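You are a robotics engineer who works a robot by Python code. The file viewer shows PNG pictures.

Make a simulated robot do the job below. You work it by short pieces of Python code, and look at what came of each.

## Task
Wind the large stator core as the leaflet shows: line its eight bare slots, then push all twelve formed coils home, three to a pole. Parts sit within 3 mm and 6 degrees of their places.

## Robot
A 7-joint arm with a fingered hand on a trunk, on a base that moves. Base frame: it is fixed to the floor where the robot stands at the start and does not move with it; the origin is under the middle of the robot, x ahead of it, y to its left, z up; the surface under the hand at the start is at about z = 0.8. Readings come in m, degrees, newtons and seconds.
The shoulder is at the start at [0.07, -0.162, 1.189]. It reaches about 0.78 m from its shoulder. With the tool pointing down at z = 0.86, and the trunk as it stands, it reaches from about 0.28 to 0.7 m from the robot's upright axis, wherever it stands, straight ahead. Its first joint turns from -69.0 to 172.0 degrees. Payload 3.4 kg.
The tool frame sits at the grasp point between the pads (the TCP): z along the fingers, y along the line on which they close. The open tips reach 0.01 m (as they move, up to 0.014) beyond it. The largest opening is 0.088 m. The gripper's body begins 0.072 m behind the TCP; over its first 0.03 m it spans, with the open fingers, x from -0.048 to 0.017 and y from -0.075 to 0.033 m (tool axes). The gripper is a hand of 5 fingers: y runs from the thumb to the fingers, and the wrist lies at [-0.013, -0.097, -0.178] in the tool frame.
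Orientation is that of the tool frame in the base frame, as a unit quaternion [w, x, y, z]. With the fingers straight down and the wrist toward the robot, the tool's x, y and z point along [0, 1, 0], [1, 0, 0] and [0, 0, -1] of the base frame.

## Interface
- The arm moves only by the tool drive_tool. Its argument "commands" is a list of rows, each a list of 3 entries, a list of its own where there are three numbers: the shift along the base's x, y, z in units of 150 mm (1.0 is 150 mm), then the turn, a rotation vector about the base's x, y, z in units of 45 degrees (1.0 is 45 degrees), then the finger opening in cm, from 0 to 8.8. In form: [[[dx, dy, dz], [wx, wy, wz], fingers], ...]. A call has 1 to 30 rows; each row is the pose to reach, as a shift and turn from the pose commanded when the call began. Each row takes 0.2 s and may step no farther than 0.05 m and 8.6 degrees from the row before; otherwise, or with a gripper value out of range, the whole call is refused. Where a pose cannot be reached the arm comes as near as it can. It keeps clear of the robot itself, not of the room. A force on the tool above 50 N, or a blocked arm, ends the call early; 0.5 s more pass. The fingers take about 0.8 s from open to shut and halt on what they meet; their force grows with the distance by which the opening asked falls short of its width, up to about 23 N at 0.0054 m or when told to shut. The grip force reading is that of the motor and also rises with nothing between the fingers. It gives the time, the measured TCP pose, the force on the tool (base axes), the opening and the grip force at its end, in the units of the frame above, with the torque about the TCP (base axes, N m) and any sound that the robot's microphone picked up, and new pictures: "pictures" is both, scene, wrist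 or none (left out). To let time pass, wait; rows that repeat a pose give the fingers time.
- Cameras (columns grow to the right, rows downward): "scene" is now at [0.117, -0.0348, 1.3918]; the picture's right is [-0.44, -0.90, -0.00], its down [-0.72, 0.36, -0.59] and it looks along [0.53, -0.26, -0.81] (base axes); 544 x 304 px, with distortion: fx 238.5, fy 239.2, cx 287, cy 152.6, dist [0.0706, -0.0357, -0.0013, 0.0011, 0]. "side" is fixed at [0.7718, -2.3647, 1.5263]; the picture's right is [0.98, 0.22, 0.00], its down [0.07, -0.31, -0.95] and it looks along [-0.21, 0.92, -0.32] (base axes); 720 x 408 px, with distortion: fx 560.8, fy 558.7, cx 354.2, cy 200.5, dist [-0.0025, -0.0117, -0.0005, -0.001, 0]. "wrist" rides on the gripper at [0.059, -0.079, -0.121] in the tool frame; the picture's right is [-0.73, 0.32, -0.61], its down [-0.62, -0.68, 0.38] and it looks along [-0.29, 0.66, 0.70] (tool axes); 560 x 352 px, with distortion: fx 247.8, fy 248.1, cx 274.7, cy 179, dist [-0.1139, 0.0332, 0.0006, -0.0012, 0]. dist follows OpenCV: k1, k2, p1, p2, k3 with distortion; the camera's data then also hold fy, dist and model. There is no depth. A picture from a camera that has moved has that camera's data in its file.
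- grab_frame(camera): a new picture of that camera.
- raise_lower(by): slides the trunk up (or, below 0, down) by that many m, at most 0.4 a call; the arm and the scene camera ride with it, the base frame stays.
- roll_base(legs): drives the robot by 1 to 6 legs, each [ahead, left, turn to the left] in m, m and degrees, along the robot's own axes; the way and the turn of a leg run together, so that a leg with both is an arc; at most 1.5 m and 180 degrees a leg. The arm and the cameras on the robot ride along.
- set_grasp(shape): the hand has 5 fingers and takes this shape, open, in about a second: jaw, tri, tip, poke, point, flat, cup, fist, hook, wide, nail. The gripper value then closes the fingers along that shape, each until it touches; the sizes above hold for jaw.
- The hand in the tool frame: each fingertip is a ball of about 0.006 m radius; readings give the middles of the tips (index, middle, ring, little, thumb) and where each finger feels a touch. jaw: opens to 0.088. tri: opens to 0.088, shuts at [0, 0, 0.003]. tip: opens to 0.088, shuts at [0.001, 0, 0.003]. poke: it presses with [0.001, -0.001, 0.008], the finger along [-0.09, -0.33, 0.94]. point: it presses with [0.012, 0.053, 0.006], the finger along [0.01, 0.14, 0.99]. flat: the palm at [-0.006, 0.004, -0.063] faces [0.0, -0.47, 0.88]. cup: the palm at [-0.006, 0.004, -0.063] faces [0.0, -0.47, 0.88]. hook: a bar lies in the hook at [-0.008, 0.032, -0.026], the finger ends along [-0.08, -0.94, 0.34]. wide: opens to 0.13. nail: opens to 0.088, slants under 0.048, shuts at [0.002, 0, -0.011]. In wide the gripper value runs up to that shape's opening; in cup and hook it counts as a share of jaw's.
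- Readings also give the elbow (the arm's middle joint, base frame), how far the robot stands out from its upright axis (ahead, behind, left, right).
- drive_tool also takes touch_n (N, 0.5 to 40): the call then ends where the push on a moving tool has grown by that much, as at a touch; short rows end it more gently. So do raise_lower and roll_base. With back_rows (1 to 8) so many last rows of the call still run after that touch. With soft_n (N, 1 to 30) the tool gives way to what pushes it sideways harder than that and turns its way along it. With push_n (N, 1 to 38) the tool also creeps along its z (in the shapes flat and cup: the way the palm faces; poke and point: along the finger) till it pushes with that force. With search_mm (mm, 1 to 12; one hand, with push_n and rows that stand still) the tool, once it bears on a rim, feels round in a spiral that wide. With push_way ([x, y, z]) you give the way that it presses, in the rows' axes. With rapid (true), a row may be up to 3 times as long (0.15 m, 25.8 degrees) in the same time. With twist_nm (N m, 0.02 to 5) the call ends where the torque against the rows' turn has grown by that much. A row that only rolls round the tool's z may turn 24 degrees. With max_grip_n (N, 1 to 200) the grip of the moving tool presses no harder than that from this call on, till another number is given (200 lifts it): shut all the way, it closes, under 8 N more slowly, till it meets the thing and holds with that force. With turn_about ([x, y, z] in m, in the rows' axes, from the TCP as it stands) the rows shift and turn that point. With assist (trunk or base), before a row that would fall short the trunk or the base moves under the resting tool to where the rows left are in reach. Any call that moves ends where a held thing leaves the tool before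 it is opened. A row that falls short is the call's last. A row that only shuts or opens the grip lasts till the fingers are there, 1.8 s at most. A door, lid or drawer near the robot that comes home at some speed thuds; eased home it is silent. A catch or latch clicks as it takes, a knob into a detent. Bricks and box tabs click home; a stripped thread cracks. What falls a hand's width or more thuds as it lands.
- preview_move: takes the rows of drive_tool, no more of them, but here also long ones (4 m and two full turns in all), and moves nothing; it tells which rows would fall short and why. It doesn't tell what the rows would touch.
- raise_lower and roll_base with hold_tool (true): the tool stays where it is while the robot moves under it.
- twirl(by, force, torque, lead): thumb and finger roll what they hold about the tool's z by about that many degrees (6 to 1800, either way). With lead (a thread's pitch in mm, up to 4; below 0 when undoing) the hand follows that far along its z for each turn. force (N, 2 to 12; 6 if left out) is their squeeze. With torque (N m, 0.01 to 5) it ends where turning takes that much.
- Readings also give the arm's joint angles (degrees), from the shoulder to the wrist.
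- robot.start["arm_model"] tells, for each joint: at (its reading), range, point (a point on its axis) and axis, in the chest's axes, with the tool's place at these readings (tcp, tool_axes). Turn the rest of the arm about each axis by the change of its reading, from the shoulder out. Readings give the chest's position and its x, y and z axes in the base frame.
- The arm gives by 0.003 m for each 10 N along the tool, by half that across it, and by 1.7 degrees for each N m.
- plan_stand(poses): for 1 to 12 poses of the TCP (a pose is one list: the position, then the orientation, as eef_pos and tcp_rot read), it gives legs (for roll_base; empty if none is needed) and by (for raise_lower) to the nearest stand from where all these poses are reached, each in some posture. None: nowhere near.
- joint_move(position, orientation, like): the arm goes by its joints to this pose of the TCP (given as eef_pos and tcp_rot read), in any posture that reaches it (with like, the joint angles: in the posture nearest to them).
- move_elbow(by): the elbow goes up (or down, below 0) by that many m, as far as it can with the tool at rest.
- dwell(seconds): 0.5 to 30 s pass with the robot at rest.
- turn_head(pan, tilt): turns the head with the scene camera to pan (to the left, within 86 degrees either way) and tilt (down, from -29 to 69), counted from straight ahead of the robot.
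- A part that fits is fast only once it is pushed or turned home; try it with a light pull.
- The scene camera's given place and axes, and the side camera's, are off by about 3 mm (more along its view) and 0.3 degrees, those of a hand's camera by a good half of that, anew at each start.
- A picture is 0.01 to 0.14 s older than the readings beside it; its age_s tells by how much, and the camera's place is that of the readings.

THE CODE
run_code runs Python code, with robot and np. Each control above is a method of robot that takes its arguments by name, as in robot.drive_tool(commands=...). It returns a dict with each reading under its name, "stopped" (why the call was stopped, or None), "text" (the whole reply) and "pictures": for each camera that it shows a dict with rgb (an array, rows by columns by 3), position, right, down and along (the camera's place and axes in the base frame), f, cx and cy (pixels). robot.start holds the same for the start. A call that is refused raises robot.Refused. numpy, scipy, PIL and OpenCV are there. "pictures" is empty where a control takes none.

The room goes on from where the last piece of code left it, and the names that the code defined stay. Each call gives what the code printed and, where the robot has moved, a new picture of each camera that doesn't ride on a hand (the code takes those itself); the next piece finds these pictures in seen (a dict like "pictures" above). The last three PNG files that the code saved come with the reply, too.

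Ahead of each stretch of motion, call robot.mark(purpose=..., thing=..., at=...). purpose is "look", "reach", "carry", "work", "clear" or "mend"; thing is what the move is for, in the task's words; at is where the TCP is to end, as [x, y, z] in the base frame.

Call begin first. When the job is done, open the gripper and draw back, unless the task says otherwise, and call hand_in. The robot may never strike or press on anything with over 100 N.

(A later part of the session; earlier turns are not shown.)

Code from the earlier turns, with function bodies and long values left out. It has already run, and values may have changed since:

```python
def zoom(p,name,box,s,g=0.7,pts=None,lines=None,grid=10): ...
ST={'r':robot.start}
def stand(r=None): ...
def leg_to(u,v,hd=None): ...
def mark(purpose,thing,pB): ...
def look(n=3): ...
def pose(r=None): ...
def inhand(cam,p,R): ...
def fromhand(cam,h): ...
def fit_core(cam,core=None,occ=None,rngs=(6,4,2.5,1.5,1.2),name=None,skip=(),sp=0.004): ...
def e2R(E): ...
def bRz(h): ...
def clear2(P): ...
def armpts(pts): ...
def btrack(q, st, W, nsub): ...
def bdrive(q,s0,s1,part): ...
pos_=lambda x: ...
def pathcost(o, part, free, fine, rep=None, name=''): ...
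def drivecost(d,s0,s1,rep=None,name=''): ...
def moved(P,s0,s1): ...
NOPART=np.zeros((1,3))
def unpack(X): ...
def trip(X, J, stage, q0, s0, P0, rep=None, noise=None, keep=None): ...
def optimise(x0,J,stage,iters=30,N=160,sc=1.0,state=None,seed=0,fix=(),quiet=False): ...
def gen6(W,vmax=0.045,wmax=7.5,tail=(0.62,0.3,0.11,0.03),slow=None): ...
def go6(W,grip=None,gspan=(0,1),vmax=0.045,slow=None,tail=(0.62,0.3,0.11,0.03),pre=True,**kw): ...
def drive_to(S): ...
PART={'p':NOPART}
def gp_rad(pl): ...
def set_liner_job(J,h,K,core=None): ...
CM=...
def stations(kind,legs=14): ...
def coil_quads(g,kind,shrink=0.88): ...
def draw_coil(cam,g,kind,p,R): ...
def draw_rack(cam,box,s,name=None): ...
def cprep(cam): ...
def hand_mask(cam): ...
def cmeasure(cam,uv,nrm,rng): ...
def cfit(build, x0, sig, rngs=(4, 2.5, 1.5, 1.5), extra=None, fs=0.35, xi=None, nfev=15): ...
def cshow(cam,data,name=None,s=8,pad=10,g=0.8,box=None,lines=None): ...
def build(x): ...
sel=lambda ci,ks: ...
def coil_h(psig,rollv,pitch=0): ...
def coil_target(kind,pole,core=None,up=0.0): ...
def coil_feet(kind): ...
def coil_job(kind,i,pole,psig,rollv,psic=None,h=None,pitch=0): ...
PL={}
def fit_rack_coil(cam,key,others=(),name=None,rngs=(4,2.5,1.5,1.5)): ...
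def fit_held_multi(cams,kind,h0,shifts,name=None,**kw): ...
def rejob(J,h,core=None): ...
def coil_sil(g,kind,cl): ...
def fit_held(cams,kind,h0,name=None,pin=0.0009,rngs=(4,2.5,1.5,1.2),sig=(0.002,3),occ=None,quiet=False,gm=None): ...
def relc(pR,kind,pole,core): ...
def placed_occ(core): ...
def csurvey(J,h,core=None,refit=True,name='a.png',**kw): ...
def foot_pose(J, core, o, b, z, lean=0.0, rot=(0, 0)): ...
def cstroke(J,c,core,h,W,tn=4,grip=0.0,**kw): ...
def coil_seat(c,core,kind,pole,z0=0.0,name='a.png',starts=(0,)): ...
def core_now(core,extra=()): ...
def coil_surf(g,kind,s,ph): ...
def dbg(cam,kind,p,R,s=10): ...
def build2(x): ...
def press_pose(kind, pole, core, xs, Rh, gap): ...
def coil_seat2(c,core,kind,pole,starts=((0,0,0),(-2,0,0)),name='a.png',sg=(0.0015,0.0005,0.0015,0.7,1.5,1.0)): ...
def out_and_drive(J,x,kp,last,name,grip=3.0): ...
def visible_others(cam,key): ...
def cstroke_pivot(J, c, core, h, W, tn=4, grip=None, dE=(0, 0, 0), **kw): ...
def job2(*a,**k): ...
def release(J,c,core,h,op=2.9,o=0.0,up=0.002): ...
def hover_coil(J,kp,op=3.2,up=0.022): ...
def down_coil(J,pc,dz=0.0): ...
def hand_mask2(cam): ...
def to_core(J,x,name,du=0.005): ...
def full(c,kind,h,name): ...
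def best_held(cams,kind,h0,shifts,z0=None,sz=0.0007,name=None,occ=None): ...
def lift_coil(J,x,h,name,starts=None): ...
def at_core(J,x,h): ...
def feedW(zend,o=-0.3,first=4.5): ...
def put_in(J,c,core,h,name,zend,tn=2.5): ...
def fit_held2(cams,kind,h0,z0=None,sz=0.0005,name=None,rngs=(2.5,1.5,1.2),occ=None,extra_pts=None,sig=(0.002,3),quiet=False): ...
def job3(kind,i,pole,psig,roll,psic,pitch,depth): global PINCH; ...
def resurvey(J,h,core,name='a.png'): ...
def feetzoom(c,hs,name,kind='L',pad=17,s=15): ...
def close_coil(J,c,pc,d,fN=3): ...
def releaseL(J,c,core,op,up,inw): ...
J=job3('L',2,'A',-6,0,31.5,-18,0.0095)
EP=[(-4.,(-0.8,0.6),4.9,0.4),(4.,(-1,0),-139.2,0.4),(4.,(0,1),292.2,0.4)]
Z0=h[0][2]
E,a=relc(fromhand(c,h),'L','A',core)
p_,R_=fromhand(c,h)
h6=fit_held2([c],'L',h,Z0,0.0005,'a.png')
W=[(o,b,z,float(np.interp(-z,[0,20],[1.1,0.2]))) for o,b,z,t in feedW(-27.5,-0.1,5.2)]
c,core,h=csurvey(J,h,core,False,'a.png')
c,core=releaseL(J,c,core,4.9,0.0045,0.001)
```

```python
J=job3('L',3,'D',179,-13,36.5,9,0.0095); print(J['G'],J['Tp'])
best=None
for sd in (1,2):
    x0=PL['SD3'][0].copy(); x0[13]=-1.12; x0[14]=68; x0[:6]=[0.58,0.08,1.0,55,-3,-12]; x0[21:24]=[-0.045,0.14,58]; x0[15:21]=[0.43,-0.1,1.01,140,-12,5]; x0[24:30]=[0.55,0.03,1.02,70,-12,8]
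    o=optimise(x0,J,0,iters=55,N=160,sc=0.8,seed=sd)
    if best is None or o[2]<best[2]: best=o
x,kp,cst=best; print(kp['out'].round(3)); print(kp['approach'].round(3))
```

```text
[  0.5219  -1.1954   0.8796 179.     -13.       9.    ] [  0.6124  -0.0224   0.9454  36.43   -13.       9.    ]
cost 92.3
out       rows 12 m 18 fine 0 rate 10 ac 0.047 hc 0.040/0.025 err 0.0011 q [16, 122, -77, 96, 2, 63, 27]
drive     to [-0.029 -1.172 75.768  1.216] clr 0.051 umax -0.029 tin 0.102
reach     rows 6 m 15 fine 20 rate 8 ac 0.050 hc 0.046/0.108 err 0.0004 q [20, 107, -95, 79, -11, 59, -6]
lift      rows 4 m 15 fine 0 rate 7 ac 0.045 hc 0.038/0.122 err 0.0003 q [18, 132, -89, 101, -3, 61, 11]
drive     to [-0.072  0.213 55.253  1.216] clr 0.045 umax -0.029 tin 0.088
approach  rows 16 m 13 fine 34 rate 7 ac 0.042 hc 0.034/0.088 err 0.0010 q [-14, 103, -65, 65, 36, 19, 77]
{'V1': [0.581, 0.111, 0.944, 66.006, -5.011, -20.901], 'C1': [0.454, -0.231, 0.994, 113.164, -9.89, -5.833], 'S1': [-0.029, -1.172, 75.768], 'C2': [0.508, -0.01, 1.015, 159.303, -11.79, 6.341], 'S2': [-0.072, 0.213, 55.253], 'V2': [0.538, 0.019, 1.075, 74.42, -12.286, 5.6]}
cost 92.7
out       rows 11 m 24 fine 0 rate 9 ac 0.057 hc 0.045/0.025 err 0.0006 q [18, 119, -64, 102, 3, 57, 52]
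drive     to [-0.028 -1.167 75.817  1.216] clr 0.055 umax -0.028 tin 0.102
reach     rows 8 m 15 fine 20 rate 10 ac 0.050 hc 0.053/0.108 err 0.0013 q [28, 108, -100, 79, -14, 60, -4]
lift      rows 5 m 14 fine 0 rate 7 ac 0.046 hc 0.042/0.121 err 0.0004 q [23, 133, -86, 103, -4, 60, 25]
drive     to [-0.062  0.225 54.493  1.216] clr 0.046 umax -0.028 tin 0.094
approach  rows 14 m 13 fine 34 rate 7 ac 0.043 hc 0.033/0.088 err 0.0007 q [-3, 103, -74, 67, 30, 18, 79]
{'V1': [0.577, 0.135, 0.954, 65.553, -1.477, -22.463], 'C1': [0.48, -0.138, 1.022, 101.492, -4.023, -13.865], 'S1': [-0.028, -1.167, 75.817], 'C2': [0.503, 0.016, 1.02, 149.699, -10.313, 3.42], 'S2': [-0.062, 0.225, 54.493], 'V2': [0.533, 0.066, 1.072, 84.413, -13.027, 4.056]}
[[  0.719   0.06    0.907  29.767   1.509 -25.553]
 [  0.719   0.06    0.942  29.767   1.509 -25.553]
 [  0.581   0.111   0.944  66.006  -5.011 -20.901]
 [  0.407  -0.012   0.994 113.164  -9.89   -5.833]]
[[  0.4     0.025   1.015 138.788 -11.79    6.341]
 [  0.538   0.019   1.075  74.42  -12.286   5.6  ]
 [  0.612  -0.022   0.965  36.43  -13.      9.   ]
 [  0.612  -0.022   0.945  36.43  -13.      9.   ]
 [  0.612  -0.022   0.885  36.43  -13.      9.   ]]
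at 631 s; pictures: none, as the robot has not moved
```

```python
x[2]=0.975; x,kp,cst=optimise(x,J,0,iters=20,N=160,sc=0.3,seed=5,fix=(2,)); PL['LD3']=(x,kp,cst); assert cst<100
PART['p']=NOPART; mark('clear','large coil 3',kp['out'][-1,:3]); go6(kp['out'],3.4,(0.4,0.9))
x,kp,cst=optimise(x,J,1,iters=6,N=140,sc=0.2,quiet=True); S=unpack(x)['S1'].copy(); S[0]=min(S[0],-0.032); mark('reach','large coil 4',J['G'][:3]); drive_to(S)
x,kp,cst=optimise(x,J,2,iters=5,N=140,sc=0.3); print(kp['reach'].round(3))
```

```text
cost 92.4
out       rows 11 m 18 fine 0 rate 10 ac 0.046 hc 0.061/0.025 err 0.0008 q [23, 120, -83, 94, 2, 63, 31]
drive     to [-0.027 -1.176 77.39   1.216] clr 0.048 umax -0.027 tin 0.101
reach     rows 6 m 15 fine 20 rate 8 ac 0.054 hc 0.044/0.108 err 0.0004 q [28, 108, -102, 79, -13, 59, -4]
lift      rows 4 m 15 fine 0 rate 7 ac 0.045 hc 0.036/0.122 err 0.0004 q [25, 132, -95, 98, -6, 64, 11]
drive     to [-0.074  0.203 56.562  1.216] clr 0.045 umax -0.027 tin 0.086
approach  rows 16 m 14 fine 34 rate 7 ac 0.041 hc 0.034/0.088 err 0.0010 q [-8, 103, -70, 66, 32, 18, 80]
{'V1': [0.577, 0.09, 0.975, 66.755, -4.202, -20.967], 'C1': [0.455, -0.241, 0.985, 106.491, -9.021, -7.385], 'S1': [-0.027, -1.176, 77.39], 'C2': [0.512, -0.021, 1.012, 159.552, -12.465, 5.741], 'S2': [-0.074, 0.203, 56.562], 'V2': [0.543, 0.031, 1.073, 80.058, -12.705, 3.279]}
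model {'n': 15, 'm': 18, 'step': 9, 'ac': np.float64(0.041), 'hc': np.float64(0.029), 'err': np.float64(0.0), 'q': [24, 120, -84, 94, 1, 63, 32]}
preview: every row is in reach
t 635.0 stop None | p [ 0.4065 -0.0208  0.9863] psi 107.8 z [ 0.111  0.174 -0.978] | F [0.9 0.5 0.9] | w 0.0343 gf 0.0 | q [21, 121, -82, 95, 4, 62, 30] | st [-0.048  0.217 39.953  1.216]
drive clr 0.053 umax -0.032 tin 0.100
t 642.1 stop None | p [ 0.4478 -1.0815  0.9863] psi 144.3 z [-0.012  0.203 -0.979] | F [-0.6  0.7 -1. ] | w 0.0343 gf 0.1 | q [21, 121, -82, 95, 4, 62, 30] | st [-0.06  -1.158 76.526  1.216]
    {'cut short': 'leg 1'}
landed off [-0.028  0.01  -0.429]
cost 63.3
reach     rows 6 m 10 fine 12 rate 9 ac 0.072 hc 0.045/0.108 err 0.0007 q [26, 103, -101, 66, -9, 68, -9]
lift      rows 5 m 9 fine 0 rate 8 ac 0.065 hc 0.040/0.122 err 0.0003 q [21, 132, -93, 99, -4, 62, 15]
drive     to [-0.074  0.187 58.543  1.216] clr 0.046 umax -0.060 tin 0.088
approach  rows 15 m 13 fine 33 rate 7 ac 0.044 hc 0.034/0.088 err 0.0009 q [-5, 104, -74, 68, 37, 17, 76]
{'V1': [0.577, 0.09, 0.975, 66.755, -4.202, -20.967], 'C1': [0.455, -0.241, 0.985, 106.491, -9.021, -7.385], 'S1': [-0.026, -1.168, 76.955], 'C2': [0.51, -0.025, 1.008, 154.37, -9.316, 5.647], 'S2': [-0.074, 0.187, 58.543], 'V2': [0.537, 0.026, 1.073, 80.422, -13.636, 4.685]}
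[[  0.448  -1.081   0.986 143.087  -9.001  -7.533]
 [  0.522  -1.195   0.93  179.    -13.      9.   ]
 [  0.522  -1.195   0.88  179.    -13.      9.   ]]
at 642 s; pictures: scene, side
```

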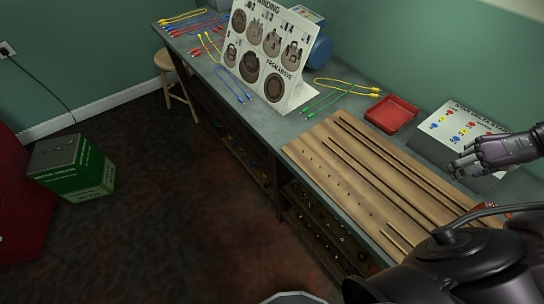

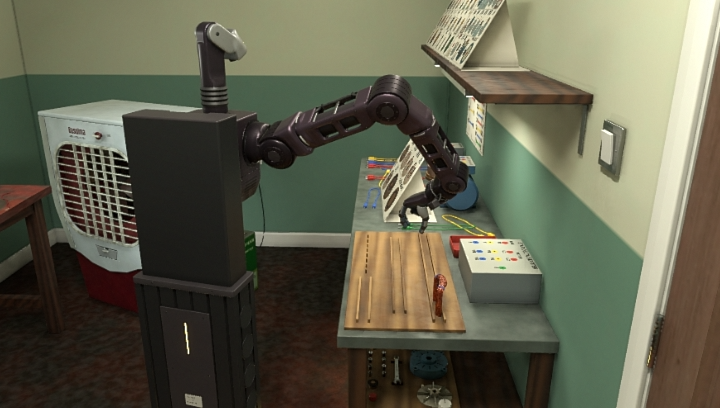

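```python
print(ST['r']['text']); print(ST['r'].get('stopped'))
c=look(3); zoom(c,'b.png',(0,0,560,352),2)
s=robot.grab_frame(camera='side')['pictures']['side']; zoom(s,'a.png',(100,0,660,408),2.1,g=0.6)
```

```text
time_s: 642.1
eef_pos: [0.6274, -0.9861, 0.9858]
tcp_rot: [0.031, -0.524, 0.846, 0.097]
wrist_force: [-0.7, 0.6, -1.0]
wrist_torque: [-0.02, 0.01, -0.01]
gripper_width: 0.0343
finger_force: 0.1
shape: tri
fingertips: [[0.0078, 0.0229, 0.0042], [-0.0067, 0.0224, 0.0027], [-0.0209, -0.0055, -0.0462], [-0.0302, -0.0073, -0.0509], [-0.0007, -0.024, 0.0019]]
joint angles: [20.7, 121.2, -82.5, 95.2, 3.7, 62.5, 30.1]
elbow: [0.5809, -1.1561, 1.3439]
trunk travel left (down, up): [-0.702, 0.238]
robot x, y, heading: [0.1385, -1.1487, 86.5]
stands out: [0.261, 0.261, 0.261, 0.632]
chest position: [0.1423, -1.1512, 1.2159]
chest axes: [[0.0606, 0.9982, 0.0], [-0.9982, 0.0606, 0.0023], [0.0023, -0.0001, 1.0]]
head pan, tilt: [-26.1, 53.7]
cut short: leg 1
None
at 642 s; pictures: b.png, a.png
```

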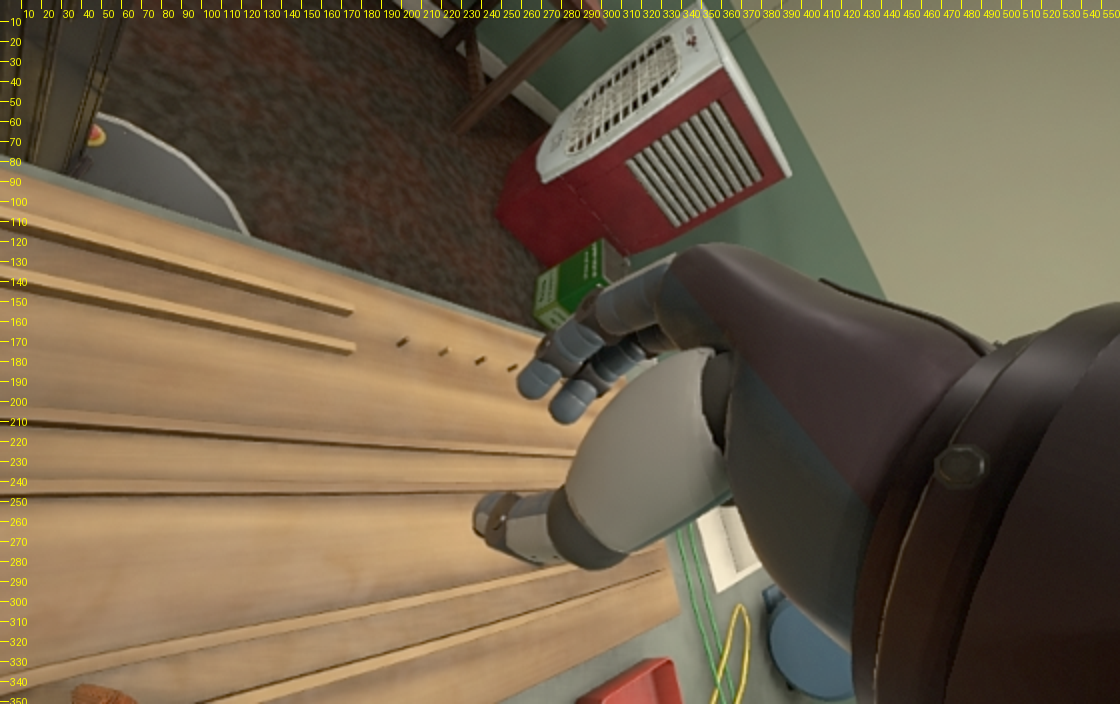

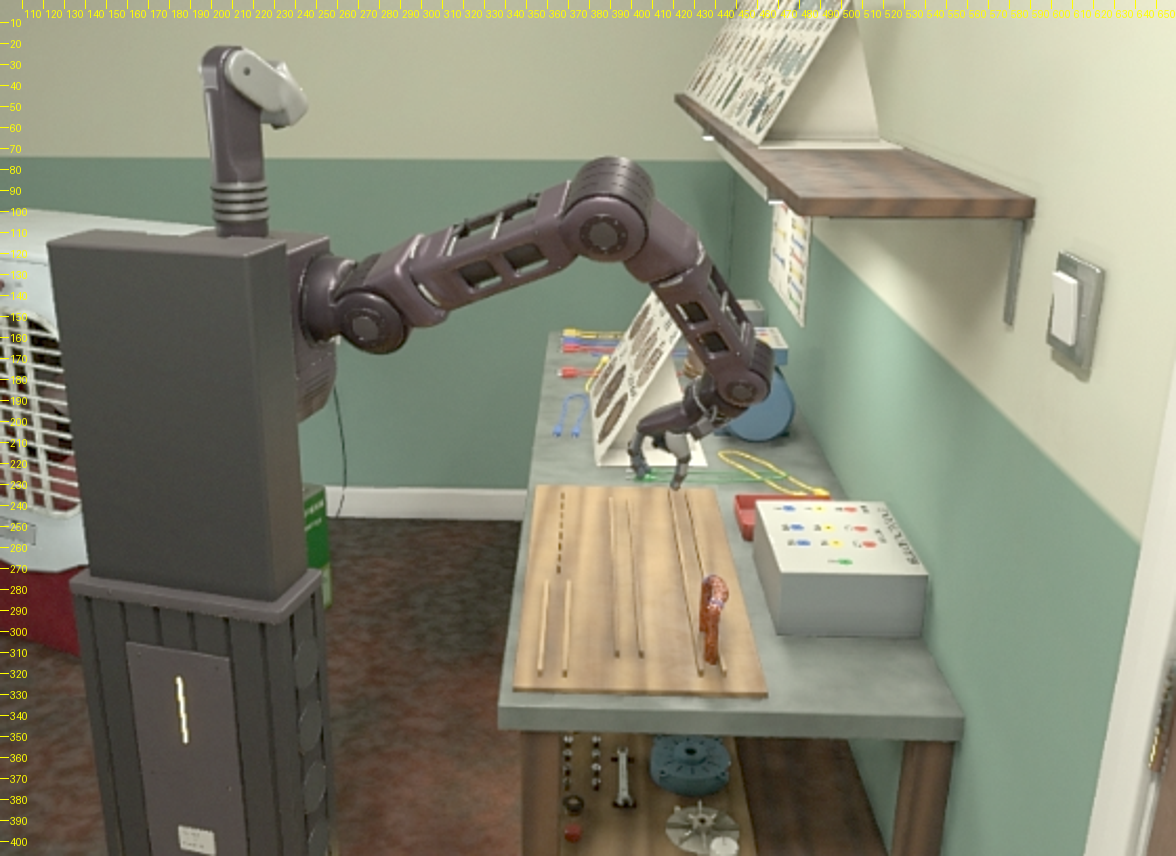

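```python
import inspect
print(pose(), stand())
print({k:(v if not hasattr(v,'shape') else np.round(v,3)) for k,v in J.items()})
```

```text
(array([ 0.4478, -1.0815,  0.9863]), array([[-0.5932, -0.805 , -0.0117],
       [-0.7897,  0.579 ,  0.2027],
       [-0.1564,  0.1295, -0.9792]])) (np.float64(-0.05976563887653298), np.float64(-1.158420820949658), np.float64(76.52587857400007), np.float64(1.2159))
{'kind': 'L', 'i': 3, 'pole': 'D', 'psig': 179, 'roll': -13, 'psic': 36.5, 'h0': (array([-0.0004,  0.001 , -0.0065]), array([[-0.017 , -0.9742, -0.225 ],
       [-0.9869,  0.0524, -0.1524],
       [ 0.1603,  0.2194, -0.9624]])), 'G': array([  0.522,  -1.195,   0.88 , 179.   , -13.   ,   9.   ]), 'Tp': array([  0.612,  -0.022,   0.945,  36.43 , -13.   ,   9.   ]), 'Tq': array([  0.612,  -0.022,   0.885,  36.43 , -13.   ,   9.   ]), 'part': array([[-0.021,  0.028,  0.073],
       [ 0.055,  0.023,  0.056],
       [-0.036,  0.017,  0.007],
       [ 0.039,  0.013, -0.01 ]]), 'pre': array([0.  , 0.  , 0.02, 0.  , 0.  , 0.  ]), 'lift': 0.06, 'liftfree': 1.75, 'near': 103.82}
at 642 s; pictures: none, as the robot has not moved
```

```python
mark('reach','large coil 4',J['G'][:3])
print(kp['reach'].round(3))
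c,pc=hover_coil(J,kp,3.4,0.026)
```

```text
[[  0.448  -1.081   0.986 143.087  -9.001  -7.533]
 [  0.522  -1.195   0.93  179.    -13.      9.   ]
 [  0.522  -1.195   0.88  179.    -13.      9.   ]]
model {'n': 9, 'm': 10, 'step': 8, 'ac': np.float64(0.07), 'hc': np.float64(0.106), 'err': np.float64(0.0), 'q': [22, 107, -97, 69, -10, 69, -8]}
preview: every row is in reach
t 644.2 stop None | p [ 0.5214 -1.1966  0.9053] psi 177.0 z [ 0.158  0.225 -0.962] | F [ 0.4 -0.6  0.1] | w 0.0343 gf 0.1 | q [24, 108, -98, 70, -11, 69, -7] | st [-0.06  -1.16  76.52   1.216]
coil ('L', 3) n 99 rms 0.30 d mm [-1.63  1.36 -1.09] [-0.18  0.15] yaw -0.1 sd [0.54 0.52 0.58]
to go [ -1.3   2.7 -26.8] [[0.0078, 0.0229, 0.0042], [-0.0067, 0.0224, 0.0027], [-0.0209, -0.0055, -0.0462], [-0.0302, -0.0073, -0.0509], [-0.0007, -0.024, 0.0019]]
at 644 s; pictures: scene, side, a.png
```

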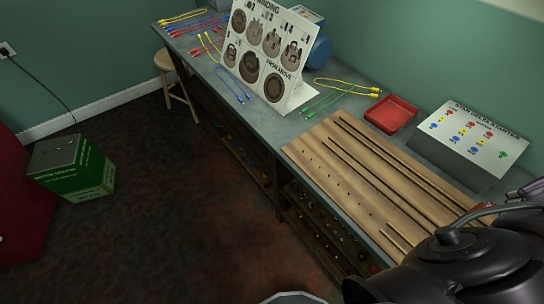

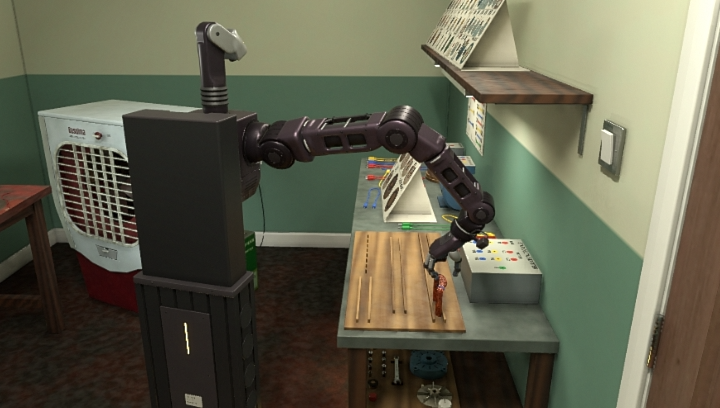

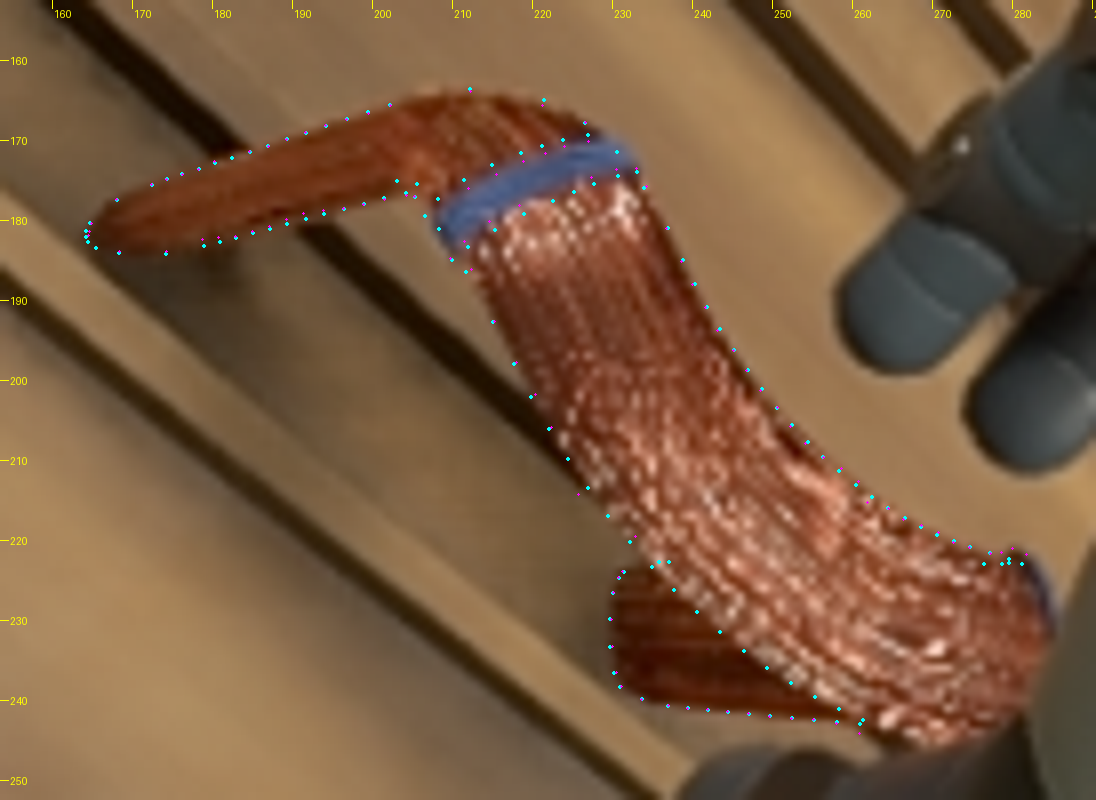

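```python
c,pc,d=down_coil(J,pc)
```

```text
t 645.5 stop None | p [ 0.5199 -1.1937  0.8789] psi 177.0 z [ 0.162  0.219 -0.962] | F [0.2 0.7 0.2] | w 0.0343 gf 0.1 | q [24, 104, -99, 68, -10, 66, -8] | st [-0.06  -1.16  76.52   1.216]
coil ('L', 3) n 75 rms 0.27 d mm [-2.39  1.09 -0.21] [-0.27  0.12] yaw -0.2 sd [0.52 0.5  0.47]
left [-0.7 -0.5  0.5]
tips rel arch [[-19.3, -4.0, -16.0], [-18.9, 9.8, -11.2], [26.7, 1.4, -4.7]]
at 646 s; pictures: scene, side, a.png
```

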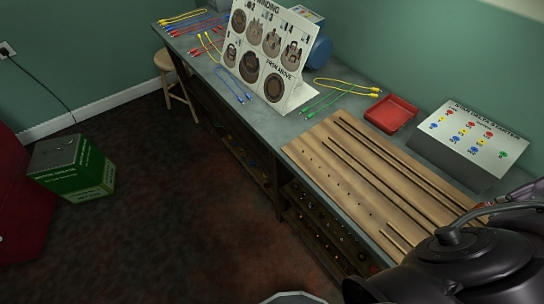

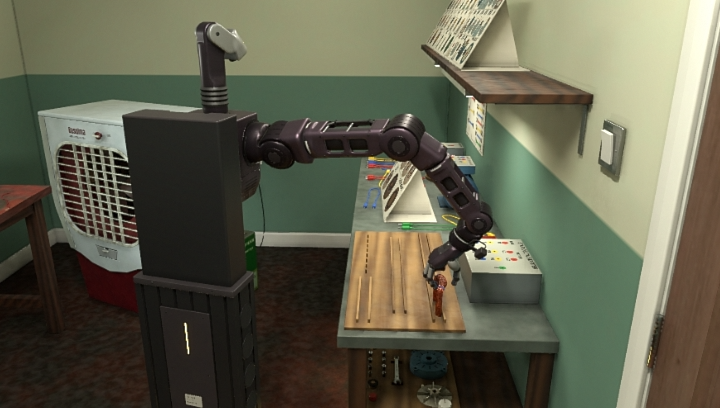

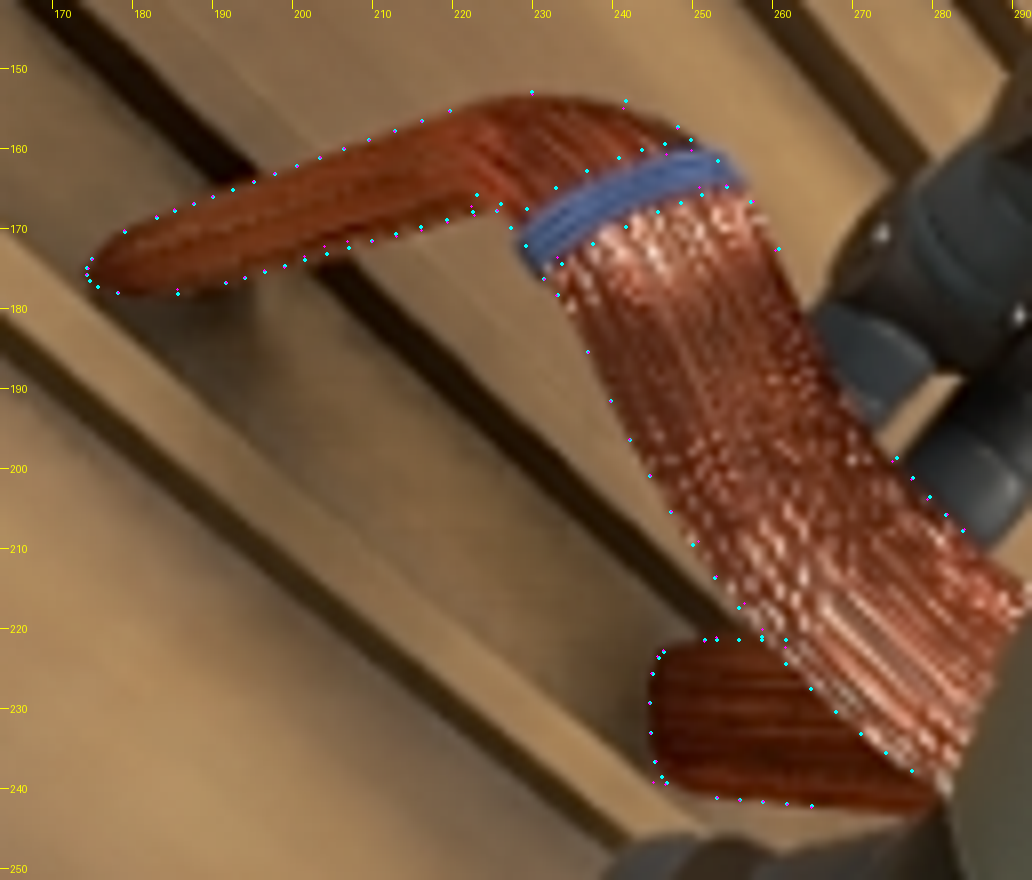

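```python
c,h=close_coil(J,c,pc,d+[0,0,-0.0007],3)
```

```text
t 648.1 stop None | p [ 0.5203 -1.1936  0.8783] psi 177.0 z [ 0.165  0.22  -0.962] | F [0.3 0.  0.2] | w 0.0009 gf 2.9 | q [24, 104, -100, 68, -10, 66, -8] | st [-0.06  -1.16  76.52   1.216]
    {'mean force': [-0.09, 0.18, 0.0], 'touch': [[0.0093, 0.0092, -0.0112], [-0.0093, 0.0091, -0.0069], None, None, [-0.0007, -0.0083, -0.0071]]}
[[0.0078, 0.0072, 0.0037], [-0.0066, 0.0064, 0.0023], [0.0005, -0.0091, 0.0032]]
held n 70 rms 0.28 arch [-1.1  0.1 -7.7] down [0.225 0.175 0.958] out [-0.079 -0.977  0.197] touch [-0.4 -0.7  0.1] | moved [-0.  -0.  -0.1] [-0.   0.1  0.1] feet sd [[0.4, 0.2, 0.6], [0.3, 0.2, 0.5]]
in rack [1.7 0.9 0.4] [0.1 1.1 4. ]
at 648 s; pictures: scene, side, a.png
```

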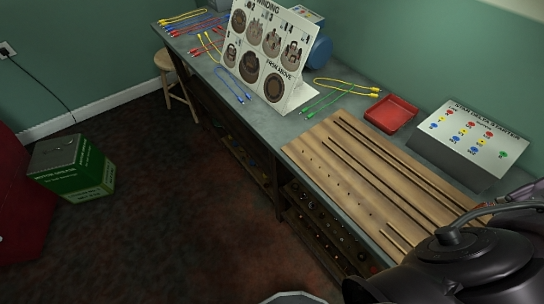

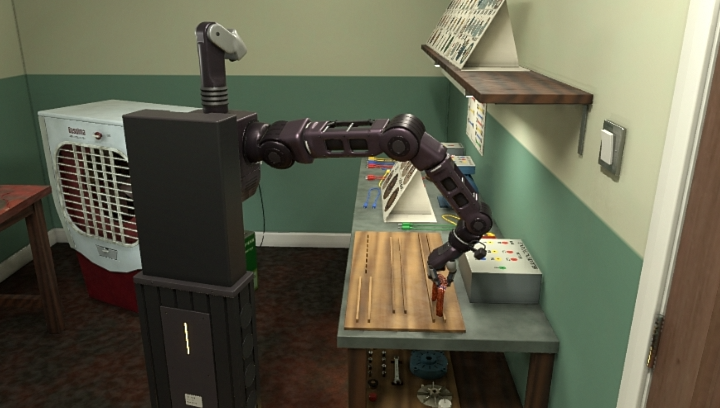

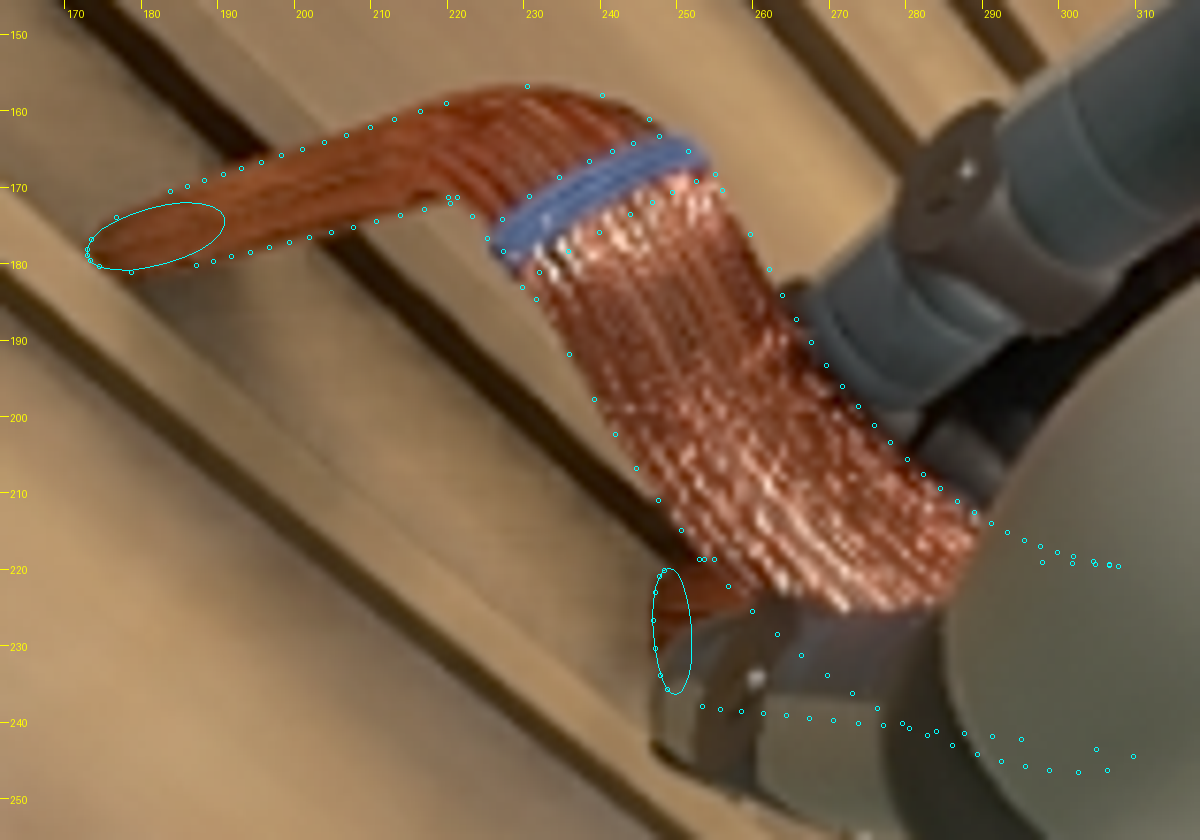

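```python
x,c,h=lift_coil(J,x,h,'large coil 4')
```

```text
model {'n': 10, 'm': 10, 'step': 8, 'ac': np.float64(0.061), 'hc': np.float64(0.086), 'err': np.float64(0.0), 'q': [19, 131, -94, 98, 0, 61, 11]}
preview: every row is in reach
t 650.4 stop None | p [ 0.4497 -1.186   1.0036] psi 153.5 z [ 0.16   0.118 -0.98 ] | F [-0.2 -0.3 -1.6] | w 0.0001 gf 3.4 | q [20, 132, -94, 99, -2, 61, 13] | st [-0.06  -1.16  76.52   1.216]
    {'touch': [[0.0081, 0.0085, -0.0122], [-0.0089, 0.015, -0.0083], None, None, [0.0006, -0.0083, -0.0069]]}
[[0.0085, 0.0069, 0.0038], [-0.0066, 0.0064, 0.0023], [0.0005, -0.0091, 0.0032]]
held n 69 rms 0.24 arch [-0.9  1.1 -7.5] down [0.228 0.254 0.94 ] out [-0.166 -0.941  0.294] touch [-1.  -1.   0.7] | moved [-0.   0.1 -0. ] [0.1 0.1 0.2] feet sd [[0.6, 0.3, 0.8], [0.2, 0.3, 0.7]]
rot vs plan [ 0.4  5.9 10.2] Tp [  0.611  -0.022   0.945  27.599 -13.15   15.107]
at 650 s; pictures: scene, side, a.png
```

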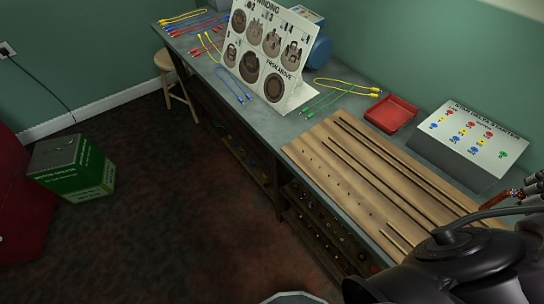

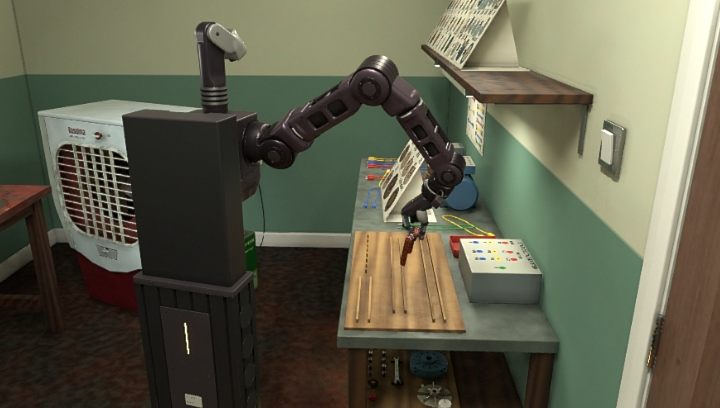

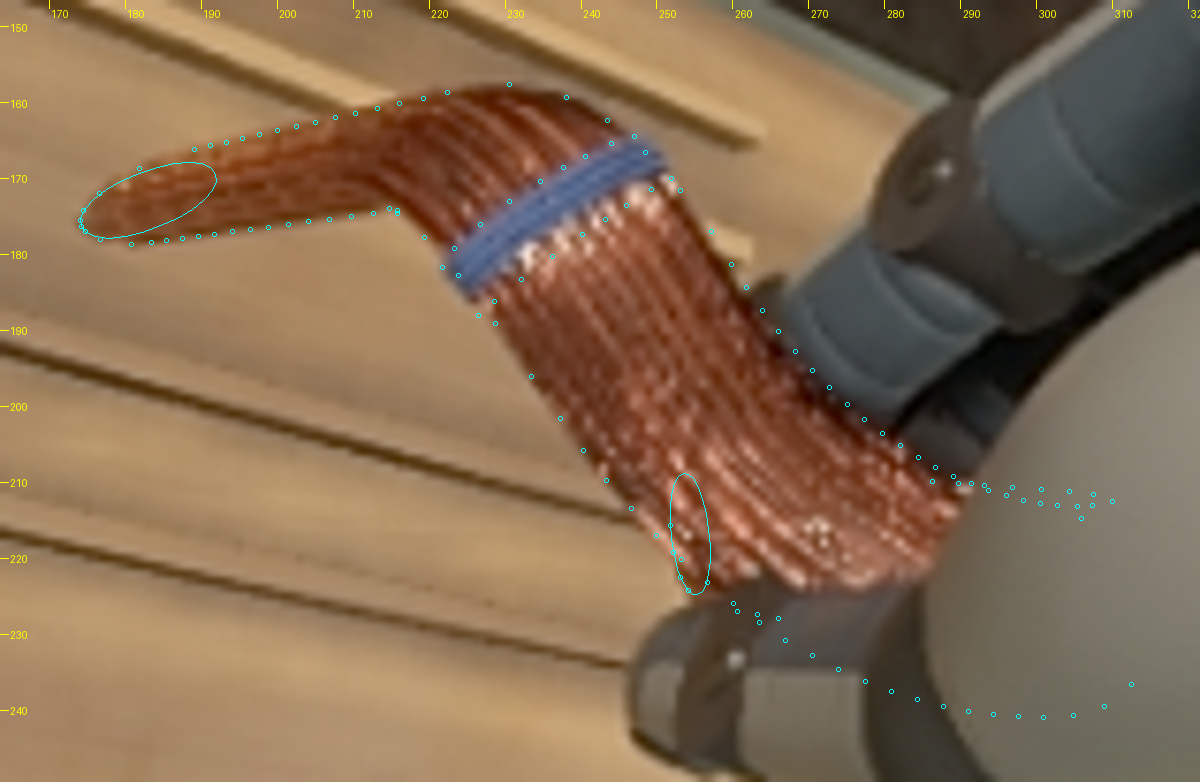

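```python
x4,kp4,cst=optimise(x,J,4,iters=12,N=140,sc=0.3)
print(unpack(x4)); print(kp4['approach'].round(3))
```

```text
cost 41.6
drive     to [-0.083  0.15  62.648  1.216] clr 0.053 umax -0.060 tin 0.086
approach  rows 17 m 12 fine 30 rate 11 ac 0.041 hc 0.033/0.098 err 0.0015 q [-36, 108, -56, 67, 39, 16, 98]
{'V1': [0.577, 0.09, 0.975, 66.755, -4.202, -20.967], 'C1': [0.455, -0.241, 0.985, 106.491, -9.021, -7.385], 'S1': [-0.026, -1.168, 76.955], 'C2': [0.511, -0.026, 1.004, 154.768, -10.284, 5.541], 'S2': [-0.083, 0.15, 62.648], 'V2': [0.536, 0.013, 1.071, 82.155, -13.423, 8.033]}
{'V1': array([  0.5772,   0.0903,   0.975 ,  66.7545,  -4.2022, -20.9669]), 'C1': array([  0.4545,  -0.2412,   0.9849, 106.4905,  -9.021 ,  -7.385 ]), 'S1': array([-0.0259, -1.1684, 76.9545]), 'C2': array([  0.5108,  -0.0262,   1.004 , 154.7684, -10.2837,   5.5411]), 'S2': array([-0.0828,  0.1499, 62.6481]), 'V2': array([  0.5355,   0.0135,   1.0711,  82.1555, -13.4226,   8.0331])}
[[  0.406   0.002   1.004 140.62  -10.143   5.375]
 [  0.536   0.013   1.071  82.155 -13.423   8.033]
 [  0.611  -0.022   0.965  27.599 -13.15   15.107]
 [  0.611  -0.022   0.945  27.599 -13.15   15.107]
 [  0.611  -0.022   0.885  27.599 -13.15   15.107]]
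at 650 s; pictures: none, as the robot has not moved
```

```python
x5,kp5,cst5=optimise(x4,J,4,iters=14,N=160,sc=0.4)
print(cst,cst5)
if cst5<cst: x4,kp4,cst=x5,kp5,cst5
print(kp4['approach'].round(3))
S=unpack(x4)['S2'].copy(); S[0]=min(S[0]+0.005,-0.033); print(S, leg_to(*S[:3]))
```

```text
cost 41.6
drive     to [-0.087  0.128 65.56   1.216] clr 0.048 umax -0.060 tin 0.088
approach  rows 17 m 12 fine 30 rate 11 ac 0.042 hc 0.033/0.095 err 0.0014 q [-34, 108, -59, 67, 40, 16, 99]
{'V1': [0.577, 0.09, 0.975, 66.755, -4.202, -20.967], 'C1': [0.455, -0.241, 0.985, 106.491, -9.021, -7.385], 'S1': [-0.026, -1.168, 76.955], 'C2': [0.511, -0.026, 1.004, 154.768, -10.284, 5.541], 'S2': [-0.087, 0.128, 65.56], 'V2': [0.538, -0.004, 1.068, 77.905, -12.877, 8.849]}
41.60091667853905 41.55382329678198
[[  0.409   0.005   1.004 143.532 -10.143   5.375]
 [  0.538  -0.004   1.068  77.905 -12.877   8.849]
 [  0.611  -0.022   0.965  27.599 -13.15   15.107]
 [  0.611  -0.022   0.945  27.599 -13.15   15.107]
 [  0.611  -0.022   0.885  27.599 -13.15   15.107]]
[-0.0816  0.1279 65.5602] [1.2128166280932657, 0.4394383399384044, -10.959994742631253]
at 650 s; pictures: none, as the robot has not moved
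```

```python
x=x4
mark('carry','large coil 4',J['Tp'][:3]); r=drive_to(S); print(r['text'][:400])
x,kp,c,h=at_core(J,x,h)
```

```text
drive clr 0.044 umax -0.060 tin 0.092
t 656.9 stop None | p [ 0.418  -0.0426  1.0043] psi 140.5 z [ 0.18  0.08 -0.98] | F [-0.3 -0.1 -0.9] | w 0.0001 gf 3.2 | q [20, 132, -94, 99, -2, 61, 13] | st [-0.072  0.1   63.381  1.217]
    {'touch': [[0.0077, 0.0078, -0.0107], [-0.0089, 0.0145, -0.0085], None, None, [0.0012, -0.0084, -0.008]]}
landed off [ 0.009 -0.028 -2.179]
time_s: 656.9
eef_pos: [0.4186, 0.0319, 1.0036]
tcp_rot: [0.098, -0.505, 0.858, 0.005]
wrist_force: [-0.3, -0.2, -0.9]
wrist_torque: [-0.04, 0.01, 0.01]
gripper_width: 0.0001
finger_force: 3.2
shape: tri
fingertips: [[0.0085, 0.0069, 0.0038], [-0.0066, 0.0064, 0.0023], [-0.0208, -0.005, -0.0515], [-0.0304, -0.0055, -0.0559], [0.0005, -0.0091, 0.0032]]
touch: [[0.0077, 0.0078, -0.0107], [-0.0089, 0
held n 64 rms 0.26 arch [-1.   1.4 -6.9] down [0.228 0.256 0.939] out [-0.158 -0.942  0.295] touch [-0.7 -1.6  1.5] | moved [-0.   0.1  0.1] [ 0.1  0.  -0. ] feet sd [[0.6, 0.4, 0.7], [0.3, 0.4, 0.6]]
Tp [  0.611  -0.022   0.945  28.075 -13.161  15.244]
cost 24.6
approach  rows 17 m 11 fine 25 rate 11 ac 0.040 hc 0.033/0.077 err 0.0013 q [-39, 113, -52, 76, 44, 10, 95]
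{'V1': [0.577, 0.09, 0.975, 66.755, -4.202, -20.967], 'C1': [0.455, -0.241, 0.985, 106.491, -9.021, -7.385], 'S1': [-0.026, -1.168, 76.955], 'C2': [0.511, -0.026, 1.004, 154.768, -10.284, 5.541], 'S2': [-0.087, 0.128, 65.56], 'V2': [0.541, -0.031, 1.069, 82.474, -13.724, 7.883]}
[[  0.418  -0.043   1.004 141.434 -10.113   5.234]
 [  0.541  -0.031   1.069  82.474 -13.724   7.883]
 [  0.611  -0.022   0.965  28.075 -13.161  15.244]
 [  0.611  -0.022   0.945  28.075 -13.161  15.244]
 [  0.611  -0.022   0.885  28.075 -13.161  15.244]]
at 657 s; pictures: scene, side, a.png
```

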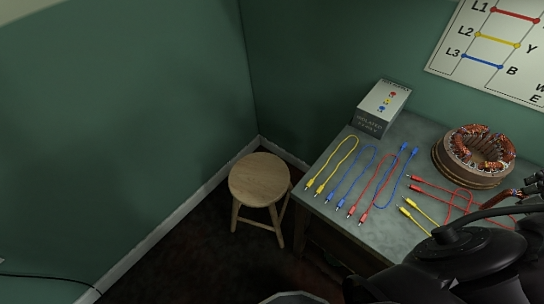

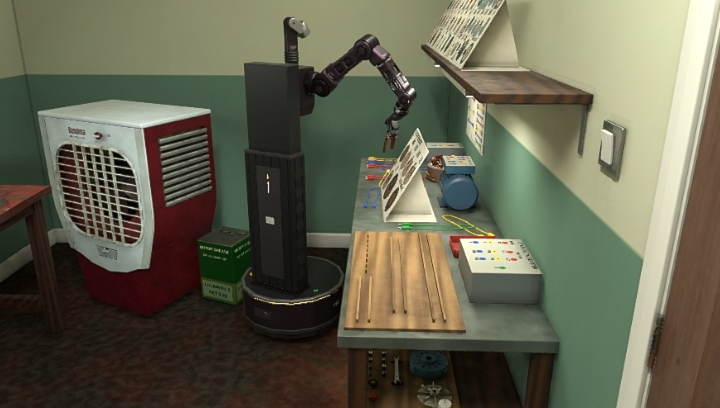

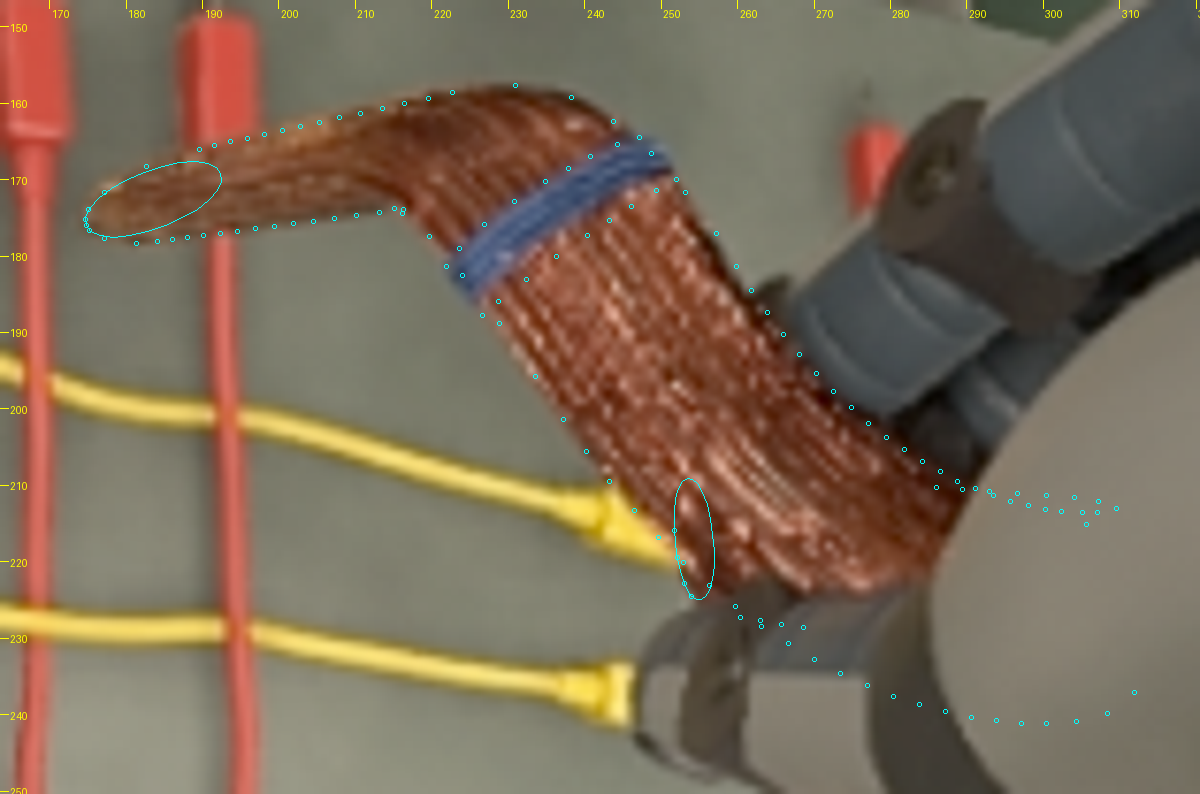

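```python
Z0=-0.0073
c=look(9)
h2=fit_held2([c],'L',h,Z0,0.0004,'a.png')
feetzoom(c,[h,h2],'b.png')
```

```text
held n 64 rms 0.26 arch [-1.   1.3 -7.2] down [0.227 0.257 0.939] out [-0.16  -0.942  0.296] touch [-0.8 -1.5  1.2] | moved [ 0.  -0.1 -0.2] [0.1 0.1 0.1] feet sd [[0.6, 0.3, 0.5], [0.3, 0.3, 0.4]]
at 657 s; pictures: a.png, b.png
```

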